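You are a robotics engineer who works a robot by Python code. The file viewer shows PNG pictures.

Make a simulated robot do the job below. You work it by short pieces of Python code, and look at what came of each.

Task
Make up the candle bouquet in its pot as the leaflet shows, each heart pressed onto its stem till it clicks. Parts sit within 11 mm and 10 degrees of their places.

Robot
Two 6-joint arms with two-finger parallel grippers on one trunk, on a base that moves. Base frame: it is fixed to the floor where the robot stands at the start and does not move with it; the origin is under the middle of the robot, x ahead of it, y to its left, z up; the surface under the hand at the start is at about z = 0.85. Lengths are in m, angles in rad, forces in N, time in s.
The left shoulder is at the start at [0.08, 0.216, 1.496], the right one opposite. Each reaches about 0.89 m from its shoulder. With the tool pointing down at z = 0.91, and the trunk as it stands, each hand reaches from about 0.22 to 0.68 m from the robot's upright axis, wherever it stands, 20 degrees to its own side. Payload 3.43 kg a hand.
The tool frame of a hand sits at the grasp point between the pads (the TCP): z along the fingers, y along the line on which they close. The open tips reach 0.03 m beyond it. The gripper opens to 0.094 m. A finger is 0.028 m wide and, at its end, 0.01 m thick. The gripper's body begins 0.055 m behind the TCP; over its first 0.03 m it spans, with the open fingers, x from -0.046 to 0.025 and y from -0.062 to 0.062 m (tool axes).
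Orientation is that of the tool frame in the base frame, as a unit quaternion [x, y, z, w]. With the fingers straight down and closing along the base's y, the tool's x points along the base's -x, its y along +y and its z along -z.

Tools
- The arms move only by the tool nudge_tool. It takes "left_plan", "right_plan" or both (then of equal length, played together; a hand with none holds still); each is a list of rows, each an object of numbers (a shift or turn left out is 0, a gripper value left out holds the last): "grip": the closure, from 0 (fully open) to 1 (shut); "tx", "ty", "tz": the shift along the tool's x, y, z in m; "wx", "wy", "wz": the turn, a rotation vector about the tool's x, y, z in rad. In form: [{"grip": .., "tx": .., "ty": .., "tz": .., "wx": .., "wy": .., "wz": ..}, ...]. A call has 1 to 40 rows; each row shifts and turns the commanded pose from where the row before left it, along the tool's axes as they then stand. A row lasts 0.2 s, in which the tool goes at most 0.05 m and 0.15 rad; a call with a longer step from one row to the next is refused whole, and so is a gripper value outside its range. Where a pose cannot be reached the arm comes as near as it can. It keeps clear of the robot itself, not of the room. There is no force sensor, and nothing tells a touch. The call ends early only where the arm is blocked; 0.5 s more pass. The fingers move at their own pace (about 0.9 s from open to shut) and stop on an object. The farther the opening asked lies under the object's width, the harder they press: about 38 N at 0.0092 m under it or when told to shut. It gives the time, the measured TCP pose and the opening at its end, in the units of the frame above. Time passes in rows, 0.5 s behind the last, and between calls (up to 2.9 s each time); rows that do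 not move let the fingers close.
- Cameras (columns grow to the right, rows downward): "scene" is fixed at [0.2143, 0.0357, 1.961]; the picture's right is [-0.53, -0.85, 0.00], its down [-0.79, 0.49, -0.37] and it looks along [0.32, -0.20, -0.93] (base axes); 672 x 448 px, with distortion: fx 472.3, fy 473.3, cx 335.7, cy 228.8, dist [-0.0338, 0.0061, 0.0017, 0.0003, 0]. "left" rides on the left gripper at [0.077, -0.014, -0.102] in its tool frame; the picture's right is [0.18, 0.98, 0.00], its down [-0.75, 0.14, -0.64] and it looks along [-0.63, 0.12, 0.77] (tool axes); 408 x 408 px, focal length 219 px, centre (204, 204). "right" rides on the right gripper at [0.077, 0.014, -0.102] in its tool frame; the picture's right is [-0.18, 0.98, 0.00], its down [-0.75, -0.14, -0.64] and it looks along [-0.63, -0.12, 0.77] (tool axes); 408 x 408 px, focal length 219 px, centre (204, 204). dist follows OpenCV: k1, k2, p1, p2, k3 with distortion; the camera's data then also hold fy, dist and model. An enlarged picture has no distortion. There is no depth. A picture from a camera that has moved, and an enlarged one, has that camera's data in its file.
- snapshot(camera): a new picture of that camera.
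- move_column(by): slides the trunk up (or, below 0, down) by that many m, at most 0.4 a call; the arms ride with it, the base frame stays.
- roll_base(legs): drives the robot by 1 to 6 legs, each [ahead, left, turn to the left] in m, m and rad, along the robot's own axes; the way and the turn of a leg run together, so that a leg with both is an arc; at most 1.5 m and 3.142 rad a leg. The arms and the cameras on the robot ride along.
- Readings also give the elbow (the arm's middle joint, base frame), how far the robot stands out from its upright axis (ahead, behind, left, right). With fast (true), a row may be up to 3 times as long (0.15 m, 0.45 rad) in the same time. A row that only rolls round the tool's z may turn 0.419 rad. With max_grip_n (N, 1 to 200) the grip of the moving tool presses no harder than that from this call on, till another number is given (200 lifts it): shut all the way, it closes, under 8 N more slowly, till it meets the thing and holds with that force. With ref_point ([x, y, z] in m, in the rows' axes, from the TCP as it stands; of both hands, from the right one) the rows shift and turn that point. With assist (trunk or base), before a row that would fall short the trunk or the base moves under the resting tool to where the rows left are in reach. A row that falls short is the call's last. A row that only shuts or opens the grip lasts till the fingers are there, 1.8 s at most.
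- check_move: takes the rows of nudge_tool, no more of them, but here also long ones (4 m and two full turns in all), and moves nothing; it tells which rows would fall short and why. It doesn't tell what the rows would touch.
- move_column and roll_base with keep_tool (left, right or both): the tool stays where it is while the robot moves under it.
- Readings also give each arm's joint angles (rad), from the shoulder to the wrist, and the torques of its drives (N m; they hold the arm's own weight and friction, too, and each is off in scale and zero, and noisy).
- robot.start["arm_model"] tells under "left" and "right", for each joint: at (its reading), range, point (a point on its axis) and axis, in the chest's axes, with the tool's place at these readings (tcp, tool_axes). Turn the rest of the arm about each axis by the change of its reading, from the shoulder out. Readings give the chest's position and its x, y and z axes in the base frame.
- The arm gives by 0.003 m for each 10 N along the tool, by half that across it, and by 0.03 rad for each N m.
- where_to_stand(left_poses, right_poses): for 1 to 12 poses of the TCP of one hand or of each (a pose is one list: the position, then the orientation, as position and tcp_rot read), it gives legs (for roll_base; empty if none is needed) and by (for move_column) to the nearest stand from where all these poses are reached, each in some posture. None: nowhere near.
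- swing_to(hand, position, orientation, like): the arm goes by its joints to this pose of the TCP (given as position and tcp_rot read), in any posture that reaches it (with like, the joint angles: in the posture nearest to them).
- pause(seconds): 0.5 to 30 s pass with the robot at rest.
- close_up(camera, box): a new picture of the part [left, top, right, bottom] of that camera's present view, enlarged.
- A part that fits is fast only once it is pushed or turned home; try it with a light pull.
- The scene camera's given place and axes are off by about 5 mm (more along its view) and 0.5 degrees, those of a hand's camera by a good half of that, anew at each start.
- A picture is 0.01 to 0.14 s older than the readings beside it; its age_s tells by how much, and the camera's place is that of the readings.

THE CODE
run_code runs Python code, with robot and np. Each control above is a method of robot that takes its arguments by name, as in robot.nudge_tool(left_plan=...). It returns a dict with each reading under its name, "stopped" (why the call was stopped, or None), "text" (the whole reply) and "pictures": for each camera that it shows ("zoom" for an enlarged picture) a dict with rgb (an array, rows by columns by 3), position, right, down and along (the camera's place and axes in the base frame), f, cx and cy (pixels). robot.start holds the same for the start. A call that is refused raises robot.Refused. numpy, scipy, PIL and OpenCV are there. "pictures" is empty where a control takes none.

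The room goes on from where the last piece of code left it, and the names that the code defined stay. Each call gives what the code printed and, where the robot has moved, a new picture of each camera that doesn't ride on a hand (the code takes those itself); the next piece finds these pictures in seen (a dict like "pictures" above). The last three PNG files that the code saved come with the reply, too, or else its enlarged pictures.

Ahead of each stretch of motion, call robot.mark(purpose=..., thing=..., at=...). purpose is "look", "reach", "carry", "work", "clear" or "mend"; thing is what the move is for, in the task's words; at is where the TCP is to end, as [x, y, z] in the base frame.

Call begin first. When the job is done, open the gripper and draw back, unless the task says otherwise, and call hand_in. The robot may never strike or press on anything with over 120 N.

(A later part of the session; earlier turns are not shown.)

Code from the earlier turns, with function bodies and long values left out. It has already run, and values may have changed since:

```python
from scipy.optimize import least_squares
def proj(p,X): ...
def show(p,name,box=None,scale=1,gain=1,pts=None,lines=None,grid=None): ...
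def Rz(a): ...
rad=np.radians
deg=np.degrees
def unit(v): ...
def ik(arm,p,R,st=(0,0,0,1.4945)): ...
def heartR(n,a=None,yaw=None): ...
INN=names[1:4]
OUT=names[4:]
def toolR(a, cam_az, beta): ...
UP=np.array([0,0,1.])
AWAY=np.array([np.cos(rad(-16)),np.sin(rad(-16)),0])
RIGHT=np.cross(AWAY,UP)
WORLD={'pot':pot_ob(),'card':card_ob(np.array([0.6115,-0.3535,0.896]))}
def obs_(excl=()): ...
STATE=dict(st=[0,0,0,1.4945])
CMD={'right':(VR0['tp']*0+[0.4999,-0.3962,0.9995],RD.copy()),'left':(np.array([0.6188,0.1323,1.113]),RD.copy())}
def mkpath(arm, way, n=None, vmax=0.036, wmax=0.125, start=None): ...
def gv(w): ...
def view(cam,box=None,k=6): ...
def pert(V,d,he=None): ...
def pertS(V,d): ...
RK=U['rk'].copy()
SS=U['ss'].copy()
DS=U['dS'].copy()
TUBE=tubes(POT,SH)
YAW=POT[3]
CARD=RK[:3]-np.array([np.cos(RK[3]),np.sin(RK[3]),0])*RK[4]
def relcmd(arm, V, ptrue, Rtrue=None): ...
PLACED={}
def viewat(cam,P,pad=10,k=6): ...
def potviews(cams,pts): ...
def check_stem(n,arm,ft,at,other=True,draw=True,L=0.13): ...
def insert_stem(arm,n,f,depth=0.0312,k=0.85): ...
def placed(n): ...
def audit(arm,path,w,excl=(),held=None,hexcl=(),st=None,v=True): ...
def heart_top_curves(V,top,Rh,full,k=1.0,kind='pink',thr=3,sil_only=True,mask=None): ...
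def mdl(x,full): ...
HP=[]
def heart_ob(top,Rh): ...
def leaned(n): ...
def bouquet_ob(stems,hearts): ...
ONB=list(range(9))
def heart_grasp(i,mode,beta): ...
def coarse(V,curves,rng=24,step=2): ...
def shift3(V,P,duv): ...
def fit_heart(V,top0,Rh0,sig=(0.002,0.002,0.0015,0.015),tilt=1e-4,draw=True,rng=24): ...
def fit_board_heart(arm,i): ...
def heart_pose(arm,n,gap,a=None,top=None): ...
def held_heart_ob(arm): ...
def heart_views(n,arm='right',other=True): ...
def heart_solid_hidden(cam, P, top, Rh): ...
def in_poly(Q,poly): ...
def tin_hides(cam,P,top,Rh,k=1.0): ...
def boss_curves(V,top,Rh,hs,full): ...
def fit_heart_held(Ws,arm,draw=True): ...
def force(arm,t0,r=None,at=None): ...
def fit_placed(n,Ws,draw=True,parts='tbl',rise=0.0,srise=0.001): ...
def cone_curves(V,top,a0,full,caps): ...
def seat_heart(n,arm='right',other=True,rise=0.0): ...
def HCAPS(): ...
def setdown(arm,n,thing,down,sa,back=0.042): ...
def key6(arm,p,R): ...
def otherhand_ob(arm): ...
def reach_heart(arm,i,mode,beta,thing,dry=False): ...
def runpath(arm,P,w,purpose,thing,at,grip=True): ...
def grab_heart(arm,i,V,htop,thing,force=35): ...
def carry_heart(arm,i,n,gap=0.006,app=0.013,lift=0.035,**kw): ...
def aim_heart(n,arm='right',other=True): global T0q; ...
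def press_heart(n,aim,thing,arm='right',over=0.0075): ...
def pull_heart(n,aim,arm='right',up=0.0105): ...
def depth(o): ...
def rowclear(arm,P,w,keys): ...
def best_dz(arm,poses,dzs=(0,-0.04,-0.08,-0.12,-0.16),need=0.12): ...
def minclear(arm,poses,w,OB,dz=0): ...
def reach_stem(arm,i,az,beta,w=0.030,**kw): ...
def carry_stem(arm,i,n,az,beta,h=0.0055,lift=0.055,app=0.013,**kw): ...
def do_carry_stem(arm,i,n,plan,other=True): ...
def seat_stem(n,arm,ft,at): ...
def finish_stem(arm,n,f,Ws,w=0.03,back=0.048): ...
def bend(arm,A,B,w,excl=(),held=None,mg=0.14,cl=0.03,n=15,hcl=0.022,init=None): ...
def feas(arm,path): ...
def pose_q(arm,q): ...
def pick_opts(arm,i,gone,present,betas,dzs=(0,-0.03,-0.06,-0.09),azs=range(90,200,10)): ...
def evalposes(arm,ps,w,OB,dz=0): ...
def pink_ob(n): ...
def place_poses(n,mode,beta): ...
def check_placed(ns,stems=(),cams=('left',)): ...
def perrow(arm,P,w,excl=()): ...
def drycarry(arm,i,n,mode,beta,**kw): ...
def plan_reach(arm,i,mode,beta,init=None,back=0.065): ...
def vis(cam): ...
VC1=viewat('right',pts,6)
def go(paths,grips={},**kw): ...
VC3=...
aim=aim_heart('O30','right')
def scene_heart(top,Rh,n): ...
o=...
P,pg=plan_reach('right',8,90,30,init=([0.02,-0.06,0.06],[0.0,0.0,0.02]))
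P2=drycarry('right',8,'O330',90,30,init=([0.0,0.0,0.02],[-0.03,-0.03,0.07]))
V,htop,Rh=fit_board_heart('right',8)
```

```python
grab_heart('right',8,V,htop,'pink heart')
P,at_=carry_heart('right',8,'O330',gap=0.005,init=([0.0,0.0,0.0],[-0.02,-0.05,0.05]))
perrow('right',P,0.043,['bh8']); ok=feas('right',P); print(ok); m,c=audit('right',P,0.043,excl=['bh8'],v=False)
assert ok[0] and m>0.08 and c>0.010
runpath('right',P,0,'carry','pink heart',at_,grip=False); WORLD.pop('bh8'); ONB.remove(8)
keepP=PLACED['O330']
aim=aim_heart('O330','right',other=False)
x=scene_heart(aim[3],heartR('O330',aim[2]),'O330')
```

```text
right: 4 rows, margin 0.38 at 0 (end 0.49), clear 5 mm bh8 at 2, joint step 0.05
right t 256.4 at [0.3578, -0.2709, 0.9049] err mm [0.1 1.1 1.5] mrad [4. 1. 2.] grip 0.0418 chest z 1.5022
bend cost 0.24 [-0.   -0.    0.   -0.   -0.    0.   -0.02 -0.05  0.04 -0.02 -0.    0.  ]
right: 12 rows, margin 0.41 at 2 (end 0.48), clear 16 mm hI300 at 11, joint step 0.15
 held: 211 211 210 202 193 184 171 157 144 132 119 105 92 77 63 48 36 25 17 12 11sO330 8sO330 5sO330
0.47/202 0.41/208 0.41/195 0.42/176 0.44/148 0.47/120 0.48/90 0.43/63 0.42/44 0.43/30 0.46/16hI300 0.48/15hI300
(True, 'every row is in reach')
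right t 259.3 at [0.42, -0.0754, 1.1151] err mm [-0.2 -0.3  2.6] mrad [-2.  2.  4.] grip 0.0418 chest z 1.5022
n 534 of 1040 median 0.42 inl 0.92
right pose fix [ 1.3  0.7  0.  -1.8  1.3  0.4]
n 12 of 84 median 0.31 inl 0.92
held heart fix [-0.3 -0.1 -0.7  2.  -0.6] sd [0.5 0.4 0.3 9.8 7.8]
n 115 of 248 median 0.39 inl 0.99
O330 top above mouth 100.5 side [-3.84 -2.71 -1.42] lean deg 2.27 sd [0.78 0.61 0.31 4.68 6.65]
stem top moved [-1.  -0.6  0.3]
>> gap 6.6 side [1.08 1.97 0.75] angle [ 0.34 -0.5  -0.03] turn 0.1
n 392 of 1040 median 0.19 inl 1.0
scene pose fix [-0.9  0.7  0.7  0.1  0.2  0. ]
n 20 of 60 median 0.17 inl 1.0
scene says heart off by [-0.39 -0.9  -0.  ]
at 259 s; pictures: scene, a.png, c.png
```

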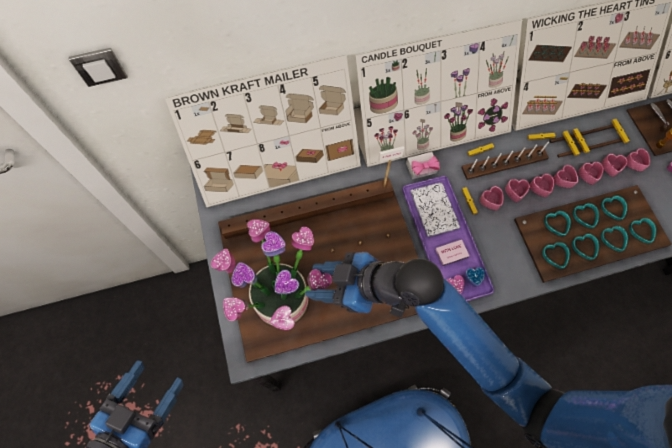

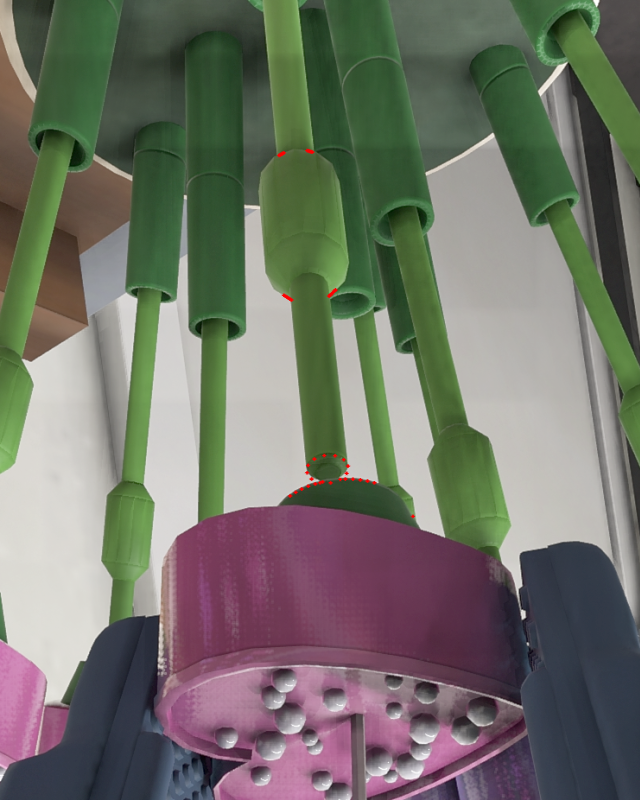

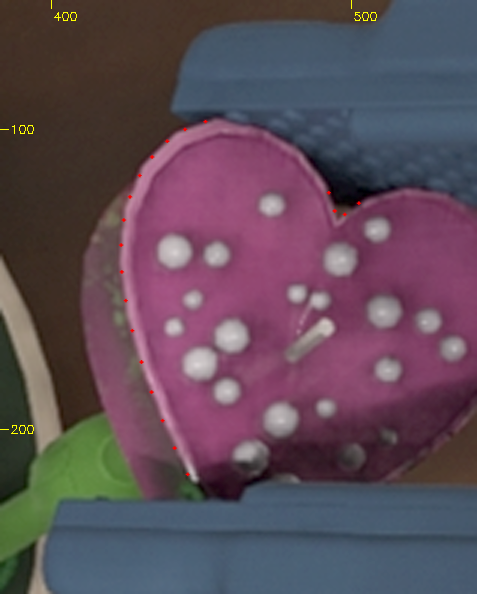

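```python
sa=aim[2]; side=np.array([0.72,0.69,0])*0.0008+np.array([-0.69,0.72,0])*0.0006; side=side-sa*(side@sa)
PLACED['O330']=keepP; aim=(aim[0]+0.0002,side,keepP[1],aim[3])
_sh=seat_heart
def seat_heart(n,arm='right',other=False,rise=0.0): return _sh(n,arm,other,rise)
o=press_heart('O330',aim,'pink heart','right',over=0.008); print(depth(o))
```

```text
right t 261.0 at [0.4252, -0.0709, 1.0974] err mm [-1.9 -1.4  8.8] mrad [ 2. -2. -2.] grip 0.0418 chest z 1.5035
force [  4.8   5.8 -13.1] along 14.8
n 528 of 1040 median 0.44 inl 0.88
right pose fix [ 0.8  0.1  0.8  0.1 -0.7 -0.8]
n 12 of 84 median 0.27 inl 1.0
held heart fix [-0.   0.   0.   0.  -0.1] sd [0.5 0.5 0.3 9.8 7.6]
n 96 of 200 median 0.33 inl 0.97
O330 top above mouth 100.6 side [-3.41 -2.94 -1.37] lean deg 2.2 sd [0.99 0.76 0.29 5.97 8.17]
>> boss below tip mm 12.46 side [2.02 1.59 0.89] boss above mouth 88.3 angle [ 0.26 -0.2   0.02]
0.012464828808951767
at 261 s; pictures: scene, a.png
```

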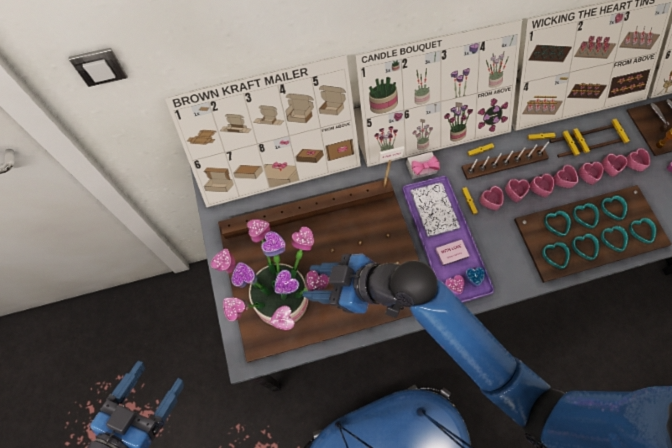

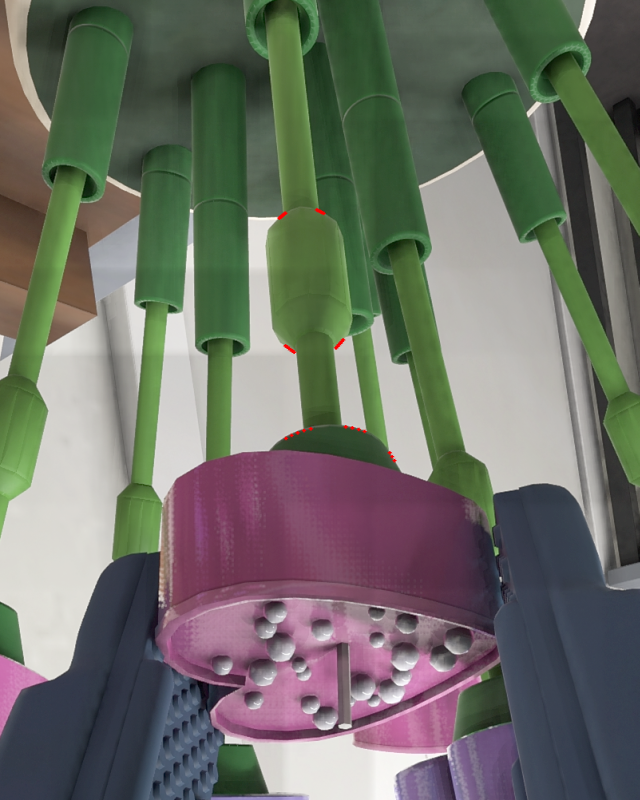

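```python
o=pull_heart('O330',aim,'right',up=0.011); print(depth(o))
```

```text
right t 262.0 at [0.4252, -0.0733, 1.1012] err mm [ 0.7 -1.4  2.2] mrad [1. 4. 2.] grip 0.0418 chest z 1.5017
force [-0.7 -0.2  0.9]
n 525 of 1040 median 0.45 inl 0.9
right pose fix [0.3 1.4 0.6 0.1 2.  1.8]
n 15 of 84 median 0.22 inl 1.0
held heart fix [-0.  -0.   0.   0.6 -0. ] sd [0.5 0.4 0.3 9.7 7.6]
n 98 of 200 median 0.37 inl 0.96
O330 top above mouth 105.0 side [-3.4  -2.76 -1.33] lean deg 2.14 sd [0.95 0.73 0.29 5.75 7.98]
>> boss below tip mm 12.39 side [2.05 1.52 0.88] boss above mouth 92.69 angle [ 0.39 -0.4  -0.  ]
0.01239370147024868
at 262 s; pictures: scene, a.png
```

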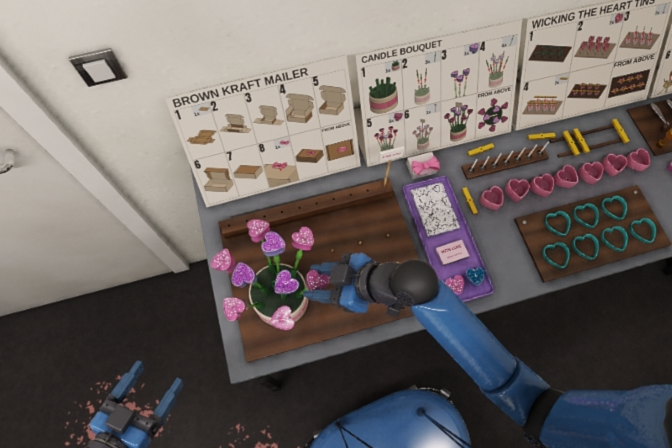

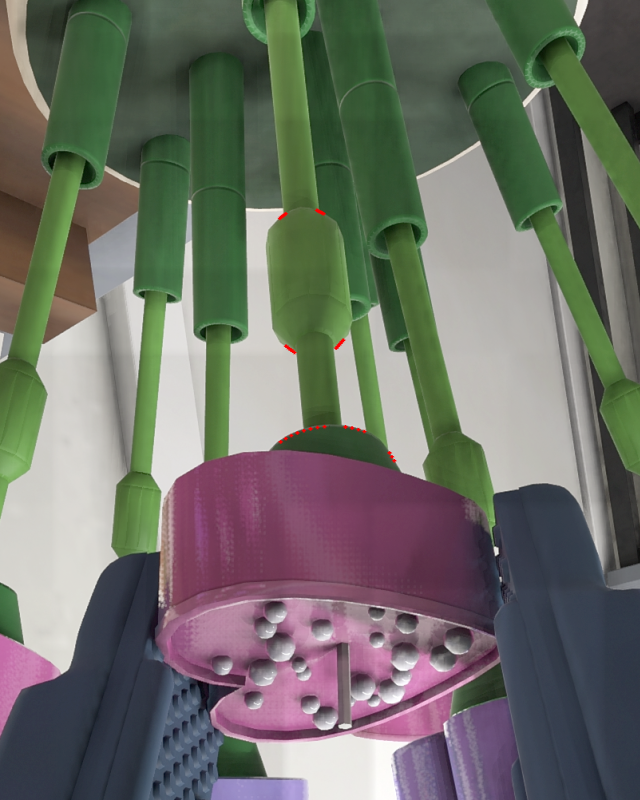

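```python
setdown('right','O330','pink heart',0.0056,aim[2],back=0.036)
pts=np.array([CARD+UP*h+RIGHT*s for h in (-0.02,0.19) for s in (-0.04,0.04)])
VC2=viewat('scene',pts,6)
VL=view('scene',[360,70,530,170]); show(VL,'a.png',gain=1.1,scale=1.2)
```

```text
right t 262.6 at [0.4266, -0.0724, 1.098] err mm [ 0.8 -1.7  4.3] mrad [4. 3. 0.] grip 0.0418 chest z 1.5025
force [ 0.4  1.3 -2.7]
right: 4 rows, margin 0.43 at 3 (end 0.43), clear 18 mm hI300 at 0, joint step 0.04
right t 264.4 at [0.4068, -0.0897, 1.1204] err mm [ 0.6 -0.1  3.1] mrad [4. 3. 0.] grip 0.0567 chest z 1.5024
at 264 s; pictures: scene, a.png
```

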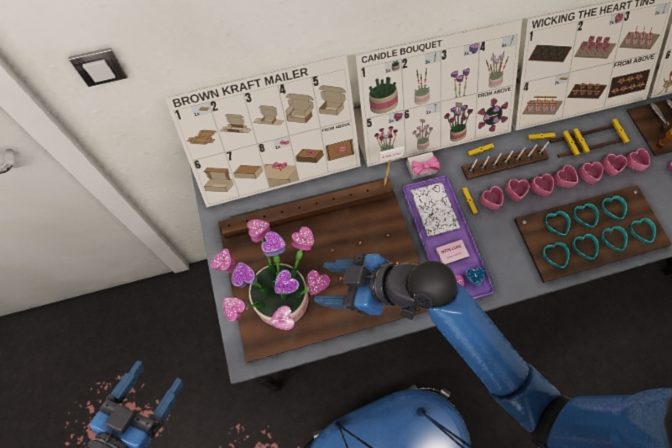

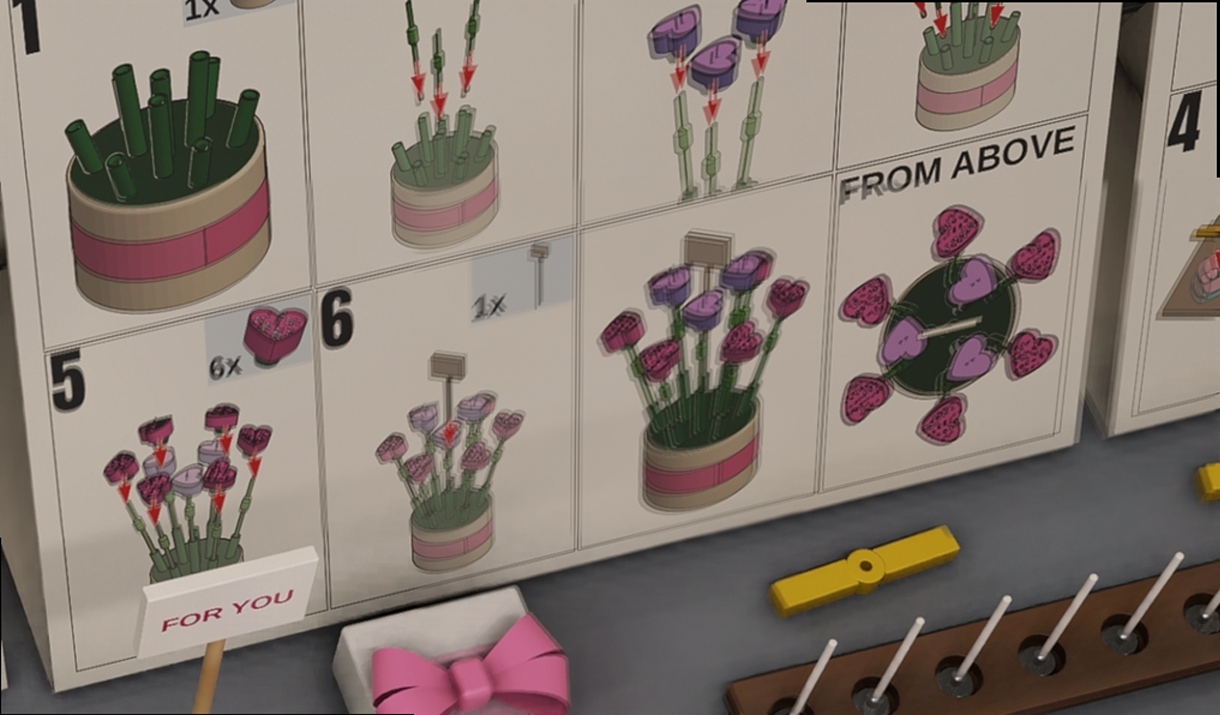

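```python
SC=pertS(VC2,DS+np.array([-1.1,0.9,1.1,0.1,0.2,0.05])*1e-3)
def cardpts(x):
    b=x[:3]; yaw=x[3]; Wp,Hp,Tp,zb=x[4:8]; u=np.array([np.cos(yaw),np.sin(yaw),0]); n=np.array([np.sin(yaw),-np.cos(yaw),0]); n=n if n[0]<0 else -n
    ax=unit(np.array([x[8],x[9],1])); 
    return lambda i,j,k: b+ax*(zb+Hp*k)+u*Wp/2*i+n*Tp/2*j
obsC=[(VC1,(1,1,0),(334,476)),(VC1,(1,-1,0),(305,487)),(VC1,(-1,1,0),(677,496)),(VC1,(-1,1,1),(749,742)),(VC1,(1,1,1),(457,794)),(VC1,(1,-1,1),(428,799)),
      (SC,(-1,1,1),(263,152)),(SC,(1,1,1),(409,119)),(SC,(1,1,0),(400,162)),(SC,(-1,1,0),(257,198)),(SC,(-1,-1,1),(261,139)),(SC,(1,-1,1),(405,104))]
def res(x):
    f=cardpts(x); r=[(proj(V_,f(*c))-q) for V_,c,q in obsC]
    r+=[proj(SC,x[:3])-(289,347),proj(VC3,x[:3])-(320,221)]
    a=proj(VC1,x[:3]+unit(np.array([x[8],x[9],1]))*0.06); b=proj(VC1,f(0,0,0)); d=unit(b-a); r+=[[np.cross(d,np.array([348,0])-a),np.cross(d,np.array([508,484])-a)]]
    return np.r_[np.concatenate(r),(x[2]-0.896)/0.0003,x[8:10]/0.002]
s=least_squares(res,np.r_[CARD,rad(-105.7),0.056,0.04,0.006,0.14,0,0],x_scale=0.001); XC=s.x
print(XC.round(4),deg(XC[3]),s.fun.round(1)); f=cardpts(XC)
print(RK,SS,TUBE['C'],deg(YAW),RIGHT,AWAY)
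print('stick dia',48/VC1['f']*((f(0,0,0)-VC1['position'])@VC1['along'])*np.cos(rad(18)),37/VC3['f']*((XC[:3]-VC3['position'])@VC3['along']))
L=[np.array([f(-1,j,0),f(1,j,0),f(1,j,1),f(-1,j,1),f(-1,j,0)]) for j in (-1,1)]+[np.array([XC[:3],f(0,0,0)])]
show(VC1,'a.png',gain=1.2,scale=0.8,lines=[proj(VC1,l) for l in L]); show(SC,'b.png',gain=1.2,lines=[proj(SC,l) for l in L])
```

```text
[ 0.6117 -0.3605  0.8961 -1.8531  0.0561  0.0353  0.0053  0.135   0.0015 -0.0022] -106.17608521448086 [ 0.1  0.1 -0.2 -0.  -0.6  1.3  0.8  0.6 -0.7 -1.1 -0.2 -0.1  2.  -1.5  1.1 -2.8 -3.   4.  -0.8  1.5 -0.3 -0.5  0.6  0.3 -0.6 -5.9 -1.8 -0.8 -1.7  3.1  0.4
  0.8 -1.1]
[ 0.6236 -0.3186  0.9908  1.2964  0.0444  0.0951] [0.0027 0.0058 0.036  0.0515 0.0035 0.13  ] (array([0.501 , 0.0025, 1.0011]), array([0., 0., 1.])) -105.71609010986973 [-0.2756 -0.9613  0.    ] [ 0.9613 -0.2756  0.    ]
stick dia 0.006111280998976524 0.006541177274708176
at 264 s; pictures: a.png, b.png
```

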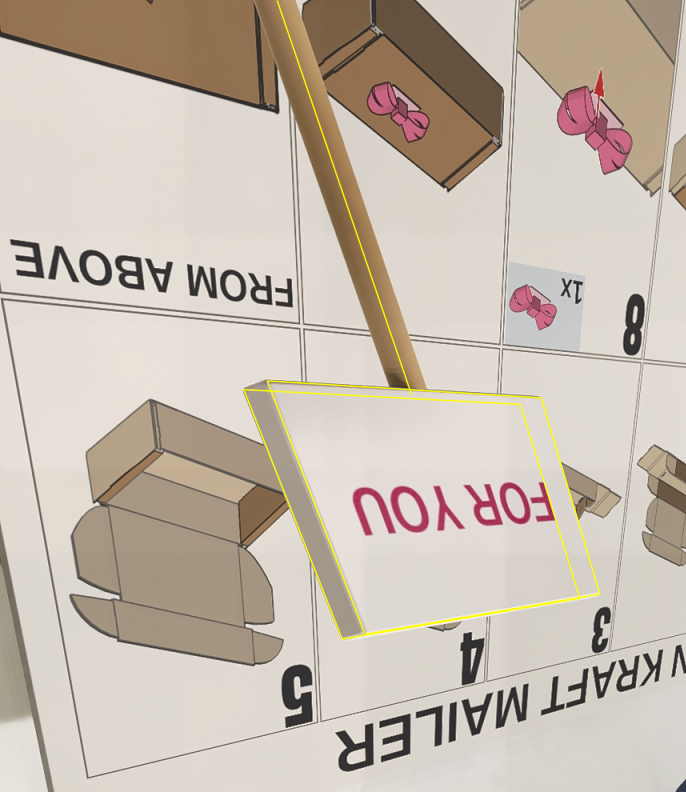

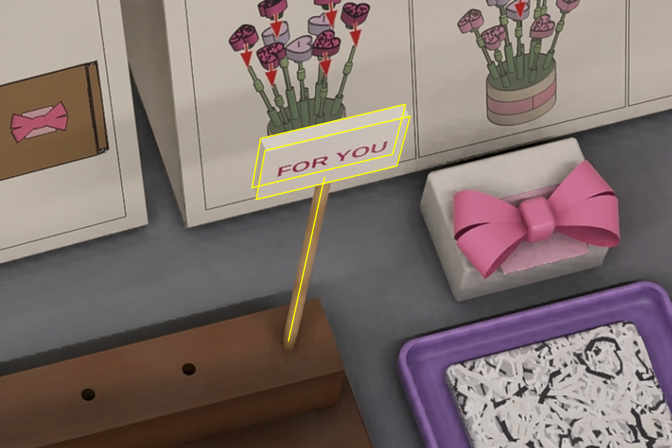

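```python
Ws=check_placed(INN+OUT,(),cams=())
CB=XC[:3].copy(); CY=rad(-105.8); LS=0.170; PH=0.035; PW=0.056; GZ=0.016
def card_ob(foot,Rc):
    u,n,a=Rc.T; pts=[np.r_[foot+a*s,0.003] for s in np.arange(0.002,LS,0.005)]
    pts+=[np.r_[foot+a*(LS+h)+u*w_,0.003] for h in np.linspace(0.002,PH-0.002,6) for w_ in np.linspace(-PW/2+0.002,PW/2-0.002,9)]
    return np.array(pts)
RC0=Rz(CY); WORLD['card']=card_ob(CB-UP*0.035,RC0)
def card_pose(foot,beta,Rc=RC0,gu=0.0,gh=PH/2):
    R=toolR(Rc[:,2],np.arctan2(Rc[1,0],Rc[0,0]),rad(beta)); return foot+Rc[:,2]*(LS+gh)+Rc[:,0]*gu-R[:,2]*GZ,R
T,aT=TUBE['C']; OBc=obs_(['card'])
for b in (30,40,50,55,60,65,70,75,80,90):
    s=''
    for nm,foot,w_ in (('pick',CB-UP*0.035,0.03),('lift',CB+UP*0.015,0.005),('mid',T+RIGHT*0.2+UP*0.01,0.005),('gap',T+RIGHT*0.1+UP*0.02,0.005),('hover',T+UP*0.018,0.005),('seat',T-UP*0.03,0.025)):
        m,c=evalposes('right',[card_pose(foot,b)],w_,OBc); s+=' %s %.2f/%d'%(nm,m,c*1000)
    print(b,s,ik('right',*card_pose(T+UP*0.018,b),STATE['st'])[0].round(2))
print([round(1000*(np.linalg.norm(card_ob(T+UP*0.015+RIGHT*d,RC0)[:,None,:3]-OBc[None,:,:3],axis=2)-0.003-OBc[None,:,3]).min()) for d in np.arange(0,0.16,0.01)])
```

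```text
n 388 of 1040 median 0.19 inl 0.99
scene pose fix [-0.8  0.7  0.6  0.1  0.2 -0. ]
n 56 of 60 median 0.25 inl 1.0
>> I180 off nominal mm 5.4 tilt deg 2.0 turn deg 1.5
n 56 of 60 median 0.26 inl 1.0
>> I60 off nominal mm 5.9 tilt deg 2.2 turn deg -0.1
n 56 of 60 median 0.29 inl 1.0
>> I300 off nominal mm 5.2 tilt deg 2.0 turn deg -3.0
n 55 of 60 median 0.2 inl 1.0
>> O90 off nominal mm 5.7 tilt deg 2.2 turn deg 1.3
n 56 of 60 median 0.17 inl 1.0
>> O30 off nominal mm 5.5 tilt deg 2.1 turn deg -0.5
n 56 of 60 median 0.17 inl 1.0
>> O330 off nominal mm 5.0 tilt deg 1.9 turn deg -0.9
n 52 of 60 median 0.35 inl 1.0
>> O270 off nominal mm 5.0 tilt deg 1.9 turn deg 0.7
n 56 of 60 median 0.45 inl 0.98
>> O210 off nominal mm 5.2 tilt deg 2.0 turn deg 0.3
n 56 of 60 median 0.22 inl 0.96
>> O150 off nominal mm 5.8 tilt deg 2.2 turn deg -1.4
30  pick 0.43/108 lift 0.30/124 mid -0.16/134 gap -0.05/92 hover 0.10/65 seat 0.21/16 [-0.49  0.59  0.    1.68  0.44 -1.91 -0.72]
40  pick 0.26/104 lift 0.34/120 mid -0.05/135 gap 0.07/92 hover 0.23/64 seat 0.33/16 [-0.43  0.52  0.    1.73  0.59 -1.78 -0.74]
50  pick -0.34/100 lift 0.36/116 mid 0.06/133 gap 0.21/90 hover 0.37/65 seat 0.46/17 [-0.38  0.45  0.    1.75  0.73 -1.64 -0.78]
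55  pick -0.38/98 lift 0.23/114 mid 0.12/132 gap 0.27/89 hover 0.44/65 seat 0.53/17 [-0.36  0.41  0.    1.76  0.8  -1.57 -0.81]
60  pick -0.43/95 lift -0.31/112 mid 0.17/132 gap 0.34/88 hover 0.51/66 seat 0.60/18 [-0.34  0.38  0.    1.75  0.88 -1.5  -0.85]
65  pick -0.48/93 lift -0.36/110 mid 0.22/131 gap 0.40/88 hover 0.58/66 seat 0.64/19 [-0.33  0.35  0.    1.74  0.96 -1.43 -0.9 ]
70  pick -0.53/91 lift -0.41/108 mid 0.26/130 gap 0.45/87 hover 0.65/63 seat 0.66/20 [-0.31  0.32  0.    1.72  1.05 -1.36 -0.96]
75  pick -0.58/90 lift -0.45/106 mid 0.30/130 gap 0.51/87 hover 0.67/50 seat 0.67/20 [-0.3   0.3   0.    1.69  1.14 -1.3  -1.03]
80  pick -0.64/87 lift -0.50/103 mid 0.34/130 gap 0.55/87 hover 0.68/37 seat 0.68/12 [-0.29  0.28  0.    1.66  1.24 -1.25 -1.11]
90  pick -0.75/82 lift -0.61/99 mid 0.39/130 gap 0.63/87 hover 0.69/12 seat 0.69/-1 [-0.28  0.26  0.    1.57  1.46 -1.16 -1.29]
[8, 11, 13, 12, 15, 20, 21, 18, 18, 20, 24, 30, 34, 39, 46, 53]
at 264 s; pictures: c.png
```

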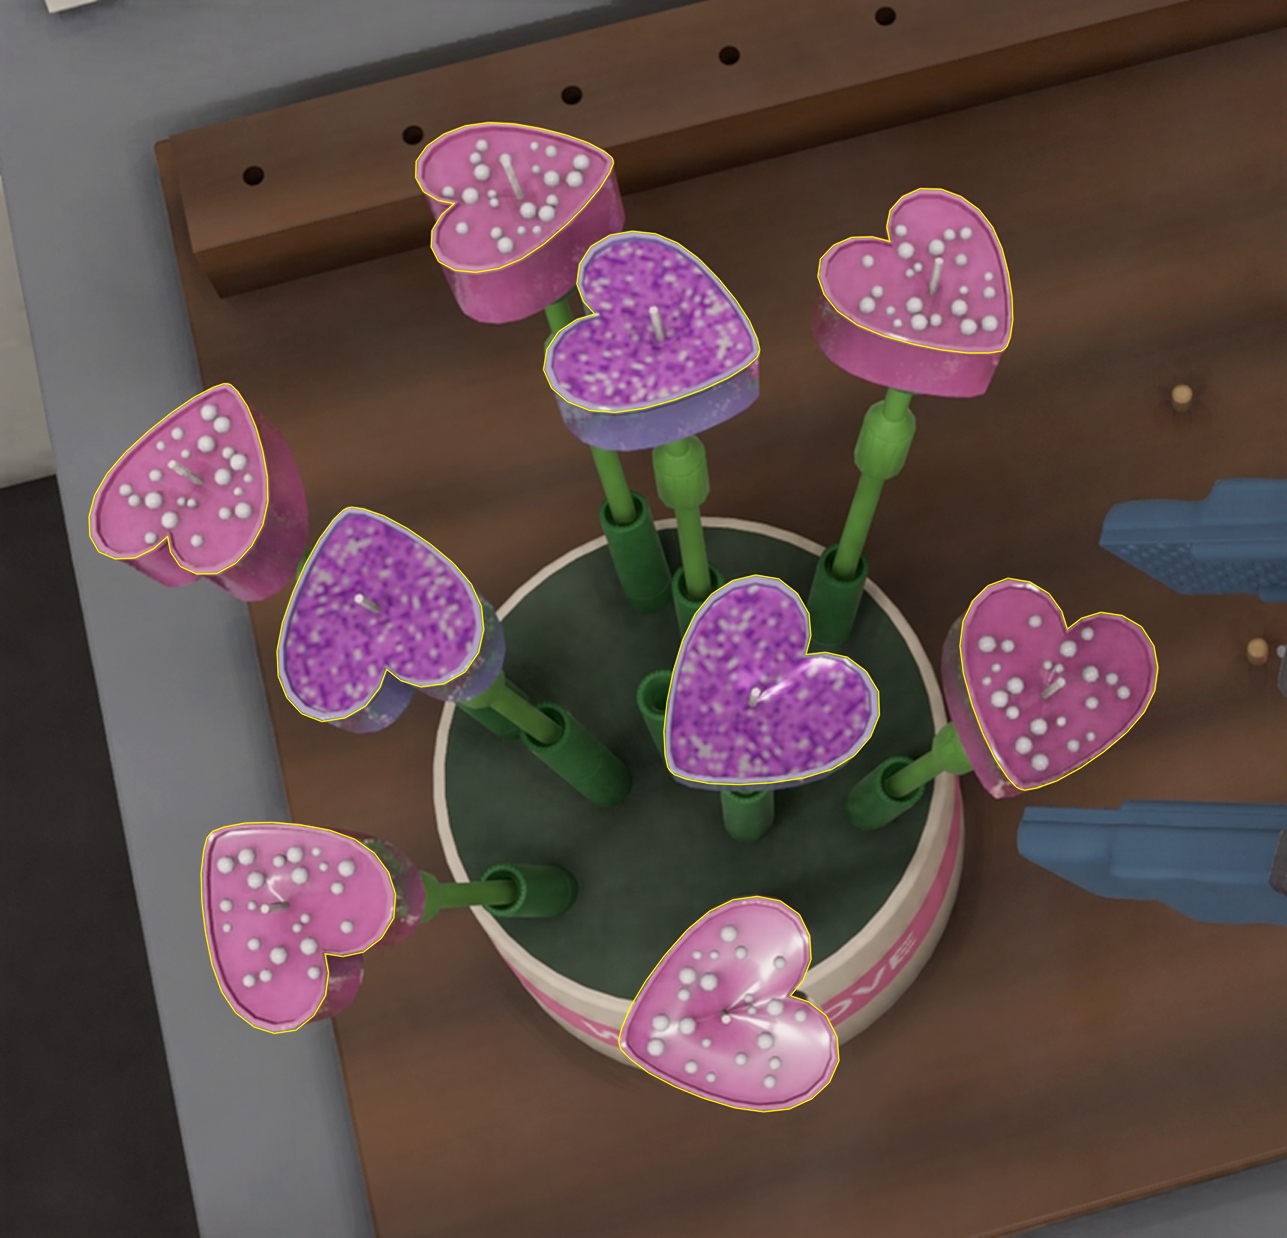

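```python
for b in (40,41,42,43,44): print(b,np.round(evalposes('right',[card_pose(CB-UP*0.035,b)],0.03,OBc),3),ik('right',*card_pose(CB-UP*0.035,b),STATE['st'])[0].round(2),[round(float(ik('right',*card_pose(T+UP*h+RIGHT*d,b),STATE['st'])[1]),2) for d,h in ((0.16,-0.03),(0.13,-0.015),(0.08,0.005),(0.03,0.018),(0,0.018))])
BC=41; pg,Rg=card_pose(CB-UP*0.035,BC); B=(pg-Rg[:,2]*0.085,Rg)
P=mkpath('right',bend('right',CMD['right'],B,0.045,init=([0.0,-0.06,0.05],[-0.03,-0.02,0.0]))+[(*B,0.02),(pg-Rg[:,2]*0.055,Rg)]); WP=[0.057]*3+[0.03]*(len(P)-3); audit('right',P,WP); perrow('right',P,0.057); print(feas('right',P)); print(np.array([p for p,_ in P]).round(3)); print([ik('right',*k,STATE['st'])[0][:2].round(2).tolist() for k in P[::2]])
def carry_card(p0,R0,ft,Rt,h=0.008,**kw):
    # ft, Rt: the card's foot and axes in the tool frame
    R1=RC0@Rt.T; at_=lambda d,z:(T+RIGHT*d+UP*z-R1@ft,R1); H=card_ob(ft,Rt)
    A=(p0+UP*0.052,R0); B=at_(0.15,-0.025)
    way=[(*A,0.014,0.02)]+bend('right',A,B,0.006,excl=['card'],held=H[::-1],**kw)+[(*B,0.04),(*at_(0.08,0.003),0.04,0.035),(*at_(0.035,0.018),0.02,0.025),(*at_(0,0.020),0.008,0.015),(*at_(0,h),0,0.008)]
    P=mkpath('right',way); audit('right',P,0.006,excl=['card'],held=H,hexcl=['card','rack']); perrow('right',P,0.006,['card']); print(np.array([p+R@ft for p,R in P]).round(3)); return P,at_(0,-0.03)[0]
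ft=Rg.T@(CB-UP*0.035-pg); Rt=Rg.T@RC0
P2,at_=carry_card(pg,Rg,ft,Rt)
```

```text
40 [0.256 0.104] [ 0.23  0.9   0.    0.51  0.7  -1.51 -1.75] [0.09, 0.1, 0.13, 0.18, 0.23]
41 [0.227 0.104] [ 0.24  0.91  0.    0.48  0.71 -1.5  -1.77] [0.1, 0.12, 0.15, 0.19, 0.24]
42 [0.195 0.103] [ 0.24  0.92  0.    0.44  0.73 -1.49 -1.78] [0.12, 0.13, 0.16, 0.21, 0.25]
43 [0.155 0.103] [ 0.25  0.94  0.    0.4   0.75 -1.48 -1.81] [0.13, 0.14, 0.17, 0.22, 0.27]
44 [0.103 0.102] [ 0.25  0.96  0.    0.35  0.77 -1.46 -1.83] [0.14, 0.15, 0.19, 0.23, 0.28]
bend cost 0.03 [-0.02 -0.01  0.02  0.01  0.01 -0.   -0.   -0.    0.    0.    0.   -0.  ]
right: 14 rows, margin 0.21 at 9 (end 0.35), clear 15 mm hO330 at 0, joint step 0.29
0.43/15hO330 0.44/16hO330 0.48/27 0.46/48 0.39/77 0.32/103 0.28/100 0.24/72 0.22/48 0.21/30 0.22/26 0.26/40 0.33/32 0.35/28
(True, 'every row is in reach')
[[ 0.409 -0.097  1.118]
 [ 0.417 -0.116  1.121]
 [ 0.431 -0.145  1.124]
 [ 0.446 -0.177  1.126]
 [ 0.463 -0.208  1.127]
 [ 0.481 -0.238  1.127]
 [ 0.499 -0.269  1.127]
 [ 0.517 -0.299  1.127]
 [ 0.536 -0.329  1.126]
 [ 0.554 -0.359  1.125]
 [ 0.573 -0.389  1.125]
 [ 0.59  -0.416  1.123]
 [ 0.598 -0.41   1.108]
 [ 0.599 -0.405  1.102]]
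[[-0.37, -0.08], [-0.19, -0.0], [-0.01, 0.13], [0.12, 0.29], [0.22, 0.48], [0.29, 0.7], [0.3, 0.88]]
bend cost 0.0 [ 0.    0.    0.01  0.   -0.    0.    0.    0.    0.    0.   -0.    0.  ]
right: 33 rows, margin 0.11 at 24 (end 0.26), clear 6 mm hO330 at 0, joint step 0.21
 held: -3hO330 0hO330 4hO330 11hO330 19 28 34 34 36 39 43 47 52 58 64 71 77 84 92 100 108 116 124 132 141 149 156 150 143 136 129 122 115 108 101 113 125 138 153 157 143 129 116 104 93 84 77 71 67 57 47 36 28 20 17 19 20 14 12 13 14 10pot 7pot 4pot 0pot
0.44/5hO330 0.47/7hO330 0.50/16hO330 0.54/32 0.52/49 0.48/54 0.45/62 0.41/72 0.38/84 0.36/97 0.34/112 0.32/127 0.30/143 0.29/160 0.29/176 0.29/159 0.30/143 0.32/126 0.25/149 0.20/177 0.16/150 0.14/127 0.12/108 0.11/94 0.11/84 0.12/76 0.13/72 0.15/65 0.17/61 0.20/63 0.22/65 0.25/61 0.26/55
[[ 0.438 -0.071  0.921]
 [ 0.447 -0.087  0.92 ]
 [ 0.457 -0.104  0.92 ]
 [ 0.466 -0.122  0.919]
 [ 0.476 -0.139  0.918]
 [ 0.486 -0.156  0.918]
 [ 0.496 -0.173  0.917]
 [ 0.505 -0.19   0.917]
 [ 0.515 -0.207  0.916]
 [ 0.525 -0.224  0.916]
 [ 0.536 -0.24   0.915]
 [ 0.546 -0.257  0.915]
 [ 0.556 -0.274  0.915]
 [ 0.566 -0.29   0.914]
 [ 0.576 -0.306  0.914]
 [ 0.587 -0.322  0.914]
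 [ 0.597 -0.338  0.914]
 [ 0.608 -0.355  0.914]
 [ 0.592 -0.332  0.924]
 [ 0.573 -0.304  0.933]
 [ 0.554 -0.276  0.941]
 [ 0.534 -0.248  0.949]
 [ 0.514 -0.22   0.956]
 [ 0.495 -0.191  0.963]
 [ 0.475 -0.163  0.97 ]
 [ 0.464 -0.133  0.98 ]
 [ 0.471 -0.101  0.993]
 [ 0.48  -0.07   1.005]
 [ 0.487 -0.046  1.014]
 [ 0.494 -0.023  1.019]
 [ 0.498 -0.007  1.02 ]
 [ 0.501  0.003  1.016]
 [ 0.501  0.003  1.009]]
at 264 s; pictures: scene
```

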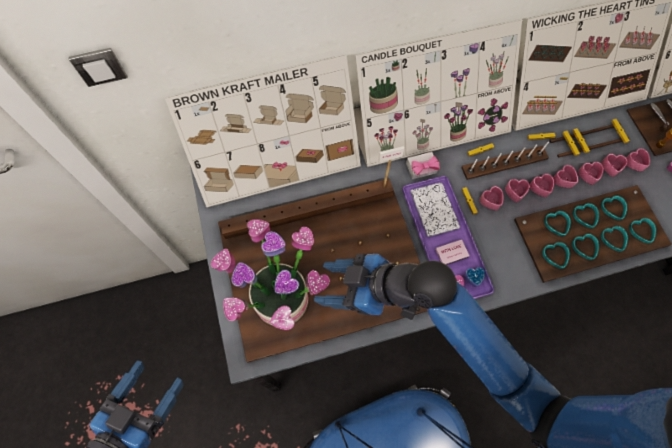

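```python
robot.mark(purpose='reach',thing='card',at=pg.tolist())
r=go({'right':P},{'right':[gv(w_) for w_ in WP]})
f=cardpts(XC)
VC5=viewat('right',np.array([f(i,j*4,k) for i in (-1,1) for j in (-1,1) for k in (0,1)]+[CB+RIGHT*0.02,CB-RIGHT*0.06]),10)
L=[np.array([f(-1,j,0),f(1,j,0),f(1,j,1),f(-1,j,1),f(-1,j,0)]) for j in (-1,1)]+[np.array([XC[:3],f(0,0,0)])]
show(VC5,'a.png',gain=1.2,scale=1.0,lines=[proj(VC5,l) for l in L]); show(VC5,'b.png',gain=1.2,scale=1.0,grid=100)
```

```text
right t 267.5 at [0.6004, -0.4062, 1.1026] err mm [ 1.4 -0.9  0.4] mrad [ 7.  1. -2.] grip 0.0297 chest z 1.5025
at 267 s; pictures: scene, a.png, b.png
```

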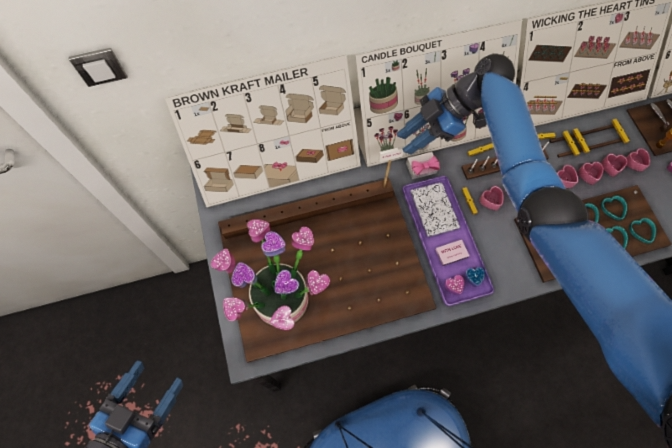

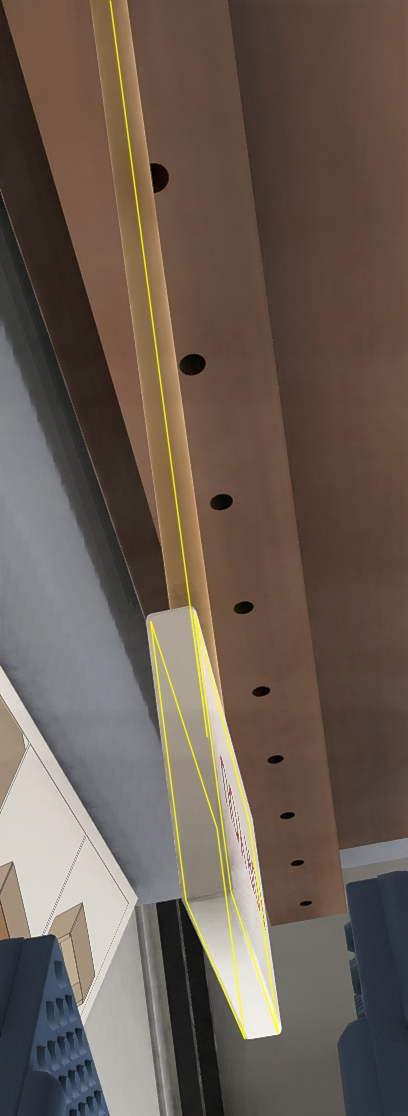

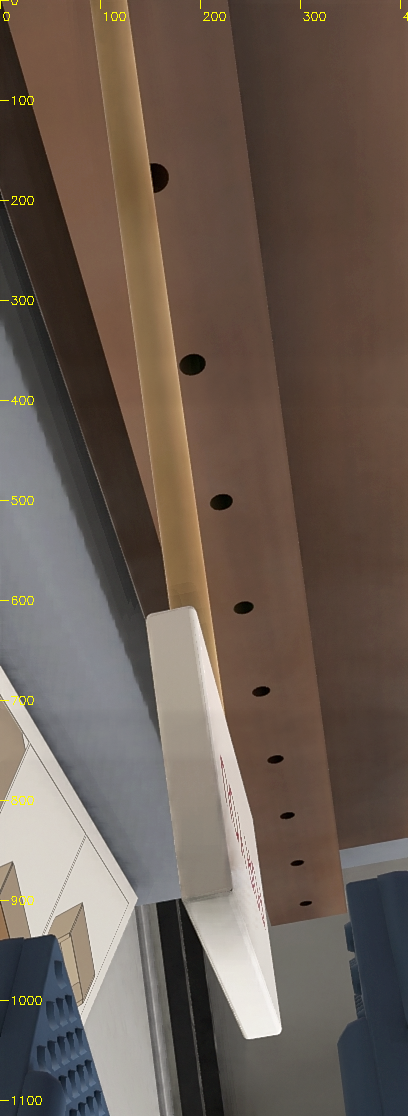

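```python
o5=[((1,-1,0),(145.5,614)),((1,1,0),(194,605)),((1,-1,1),(183,900)),((1,1,1),(233,891)),((-1,-1,1),(245,1040)),((-1,1,1),(282,1035)),((-1,1,0),(254,822))]
def res(y):
    x=y[:10]; f=cardpts(x); W5=pert(VC5,y[10:16]); W1=pert(VC1,y[16:22])
    r=[(proj(W1 if V_ is VC1 else V_,f(*c))-q)*(1 if V_ is VC1 else 0.4) for V_,c,q in obsC]+[proj(W5,f(*c))-q for c,q in o5]
    r+=[(proj(SC,x[:3])-(289,347))*0.4,(proj(VC3,x[:3])-(320,221))*0.2]
    for V_,qs in ((W1,((348,0),(508,484))),(W5,((109,0),(188.5,590)))):
        a=proj(V_,x[:3]+unit(np.array([x[8],x[9],1]))*0.06); b=proj(V_,f(0,0,0)); d=unit(b-a); r+=[[np.cross(d,np.array(q)-a) for q in qs]]
    return np.r_[np.concatenate(r),(x[2]-0.896)/0.0003,x[8:10]/0.003,y[10:]/np.tile(np.r_[[0.001]*3,[0.003]*3],2)]
s=least_squares(res,np.r_[XC,np.zeros(12)],x_scale=0.001); X2=s.x[:10]; W5=pert(VC5,s.x[10:16]); print(X2.round(4),deg(X2[3]),(s.x[10:]*1000).round(1),np.abs(s.fun).max().round(1))
f=cardpts(X2); dep=lambda p:(p-W5['position'])@W5['along']
for h in np.arange(0.0,0.135,0.015): p=X2[:3]+UP*h; print(round(h,3),proj(W5,p).round(),round(dep(p)/W5['f']*1000,4))
print('plate centre in tool',(W5['tR'].T@(f(0,0,0.5)-W5['tp'])).round(4),'normal in tool',(W5['tR'].T@Rz(X2[3])[:,1]).round(3))
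```

```text
[ 0.6116 -0.3605  0.896  -1.8486  0.0561  0.0356  0.0057  0.1353  0.0013 -0.0023] -105.91726340091964 [ 0.8  2.1 -0.3 -2.2  2.4 -1.9 -1.5 -0.7  0.2 -0.  -2.6  1.2] 2.8
0.0 [100. -67.] 0.155
0.015 [111.  13.] 0.1531
0.03 [123.  95.] 0.1513
0.045 [134. 179.] 0.1494
0.06 [146. 265.] 0.1475
0.075 [158. 354.] 0.1456
0.09 [170. 445.] 0.1437
0.105 [183. 538.] 0.1419
0.12 [196. 633.] 0.14
0.135 [209. 732.] 0.1381
plate centre in tool [0.0017 0.0005 0.0703] normal in tool [-0.006 -1.    -0.002]
at 267 s; pictures: none, as the robot has not moved
```

```python
pgt=f(0,0,0.5)-W5['tR'][:,2]*GZ; pc,Rc=relcmd('right',W5,pgt)
P=mkpath('right',[(pc-Rc[:,2]*0.025,Rc,0.012),(pc,Rc,0,0.015)]); m,c=audit('right',P,0.03); print(feas('right',P)); assert m>0.1 and c>0.004
robot.mark(purpose='reach',thing='card',at=pc.tolist())
r=go({'right':P+[P[-1]]},{'right':[gv(0.03)]*len(P)+[1.0]},max_grip_n=20)
VC6=view('right',[130,0,280,260]); show(VC6,'a.png',gain=1.2,scale=0.8,grid=100)
VC7=viewat('scene',np.array([CB+UP*h+RIGHT*s for h in (-0.02,0.24) for s in (-0.04,0.06)]),6); VC7=pertS(VC7,DS+np.array([-1.1,0.9,1.1,0.1,0.2,0.05])*1e-3)
L=[np.array([f(-1,j,0),f(1,j,0),f(1,j,1),f(-1,j,1),f(-1,j,0)]) for j in (1,)]+[np.array([X2[:3],f(0,0,0)])]
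show(VC7,'b.png',gain=1.2,scale=1.3,lines=[proj(VC7,l) for l in L]); print(np.array(r['right_position'])-pgt+ (W5['tp']-VC5['tp']), VC6['tp']+(W5['tp']-VC5['tp'])-pgt)
```

```text
right: 4 rows, margin 0.23 at 3 (end 0.23), clear 11 mm card at 2, joint step 0.07
(True, 'every row is in reach')
right t 270.1 at [0.6084, -0.3729, 1.062] err mm [ 0.6 -0.9  1.8] mrad [ 9.  3. -2.] grip 0.0097 chest z 1.5029
[0.0002 0.0002 0.0005] [-0.0002  0.0018  0.0009]
at 270 s; pictures: scene, a.png, b.png
```

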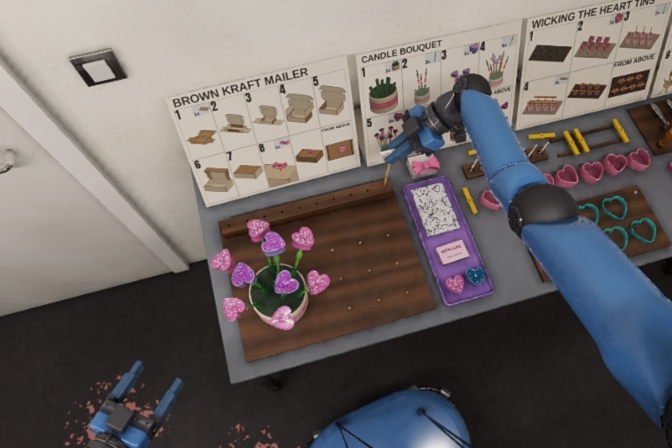

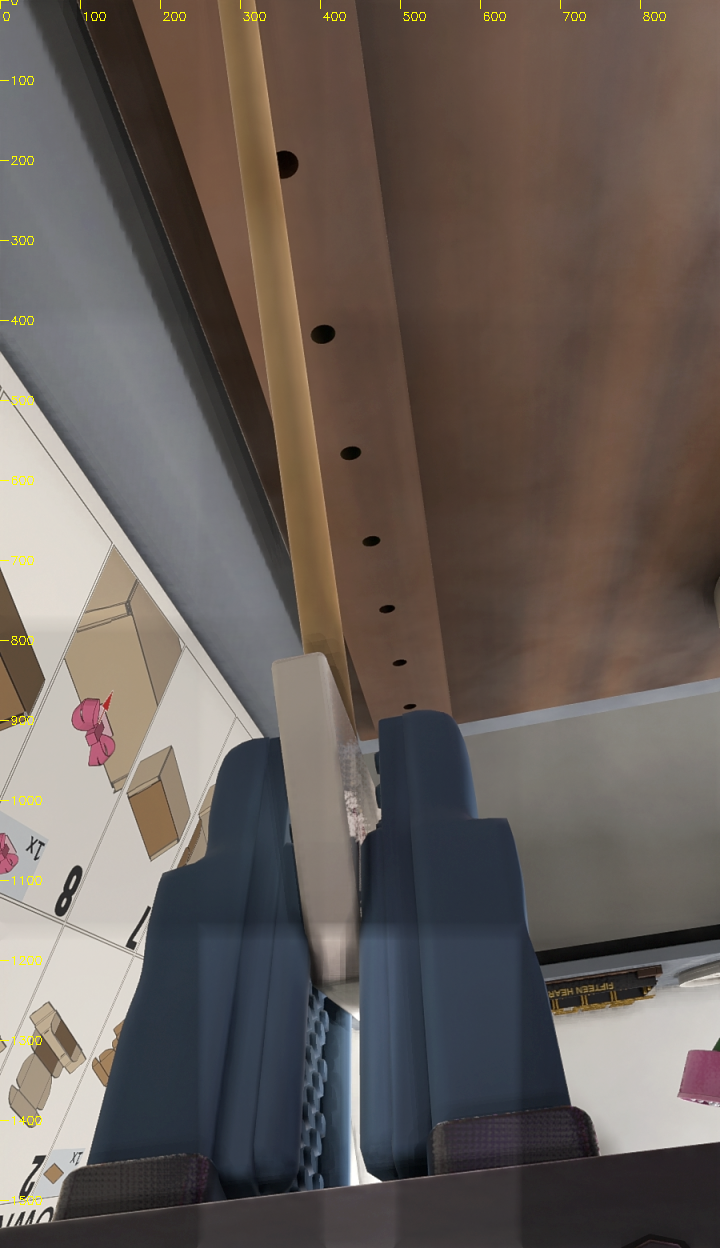

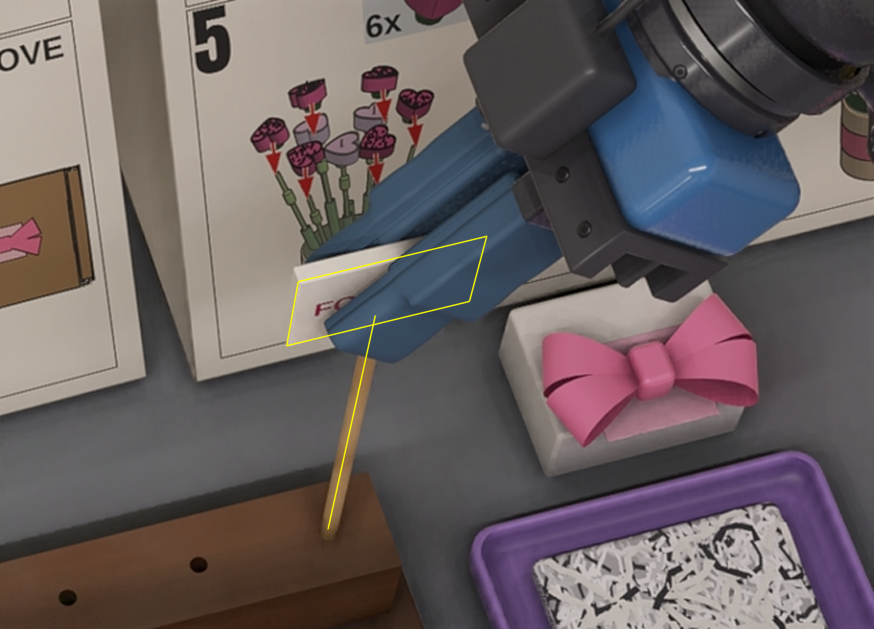

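```python
r=robot.snapshot(camera='right'); print(r['text'][:700])
VC6=view('right',[170,120,240,260]); show(VC6,'a.png',gain=1.5,scale=1.5,grid=50)
VCL=viewat('left',np.array([CB+UP*h+RIGHT*s for h in (0.1,0.24) for s in (-0.04,0.06)]),6); show(VCL,'b.png',gain=1.2,scale=2)
```

```text
taken
at 270 s; pictures: a.png, b.png
```

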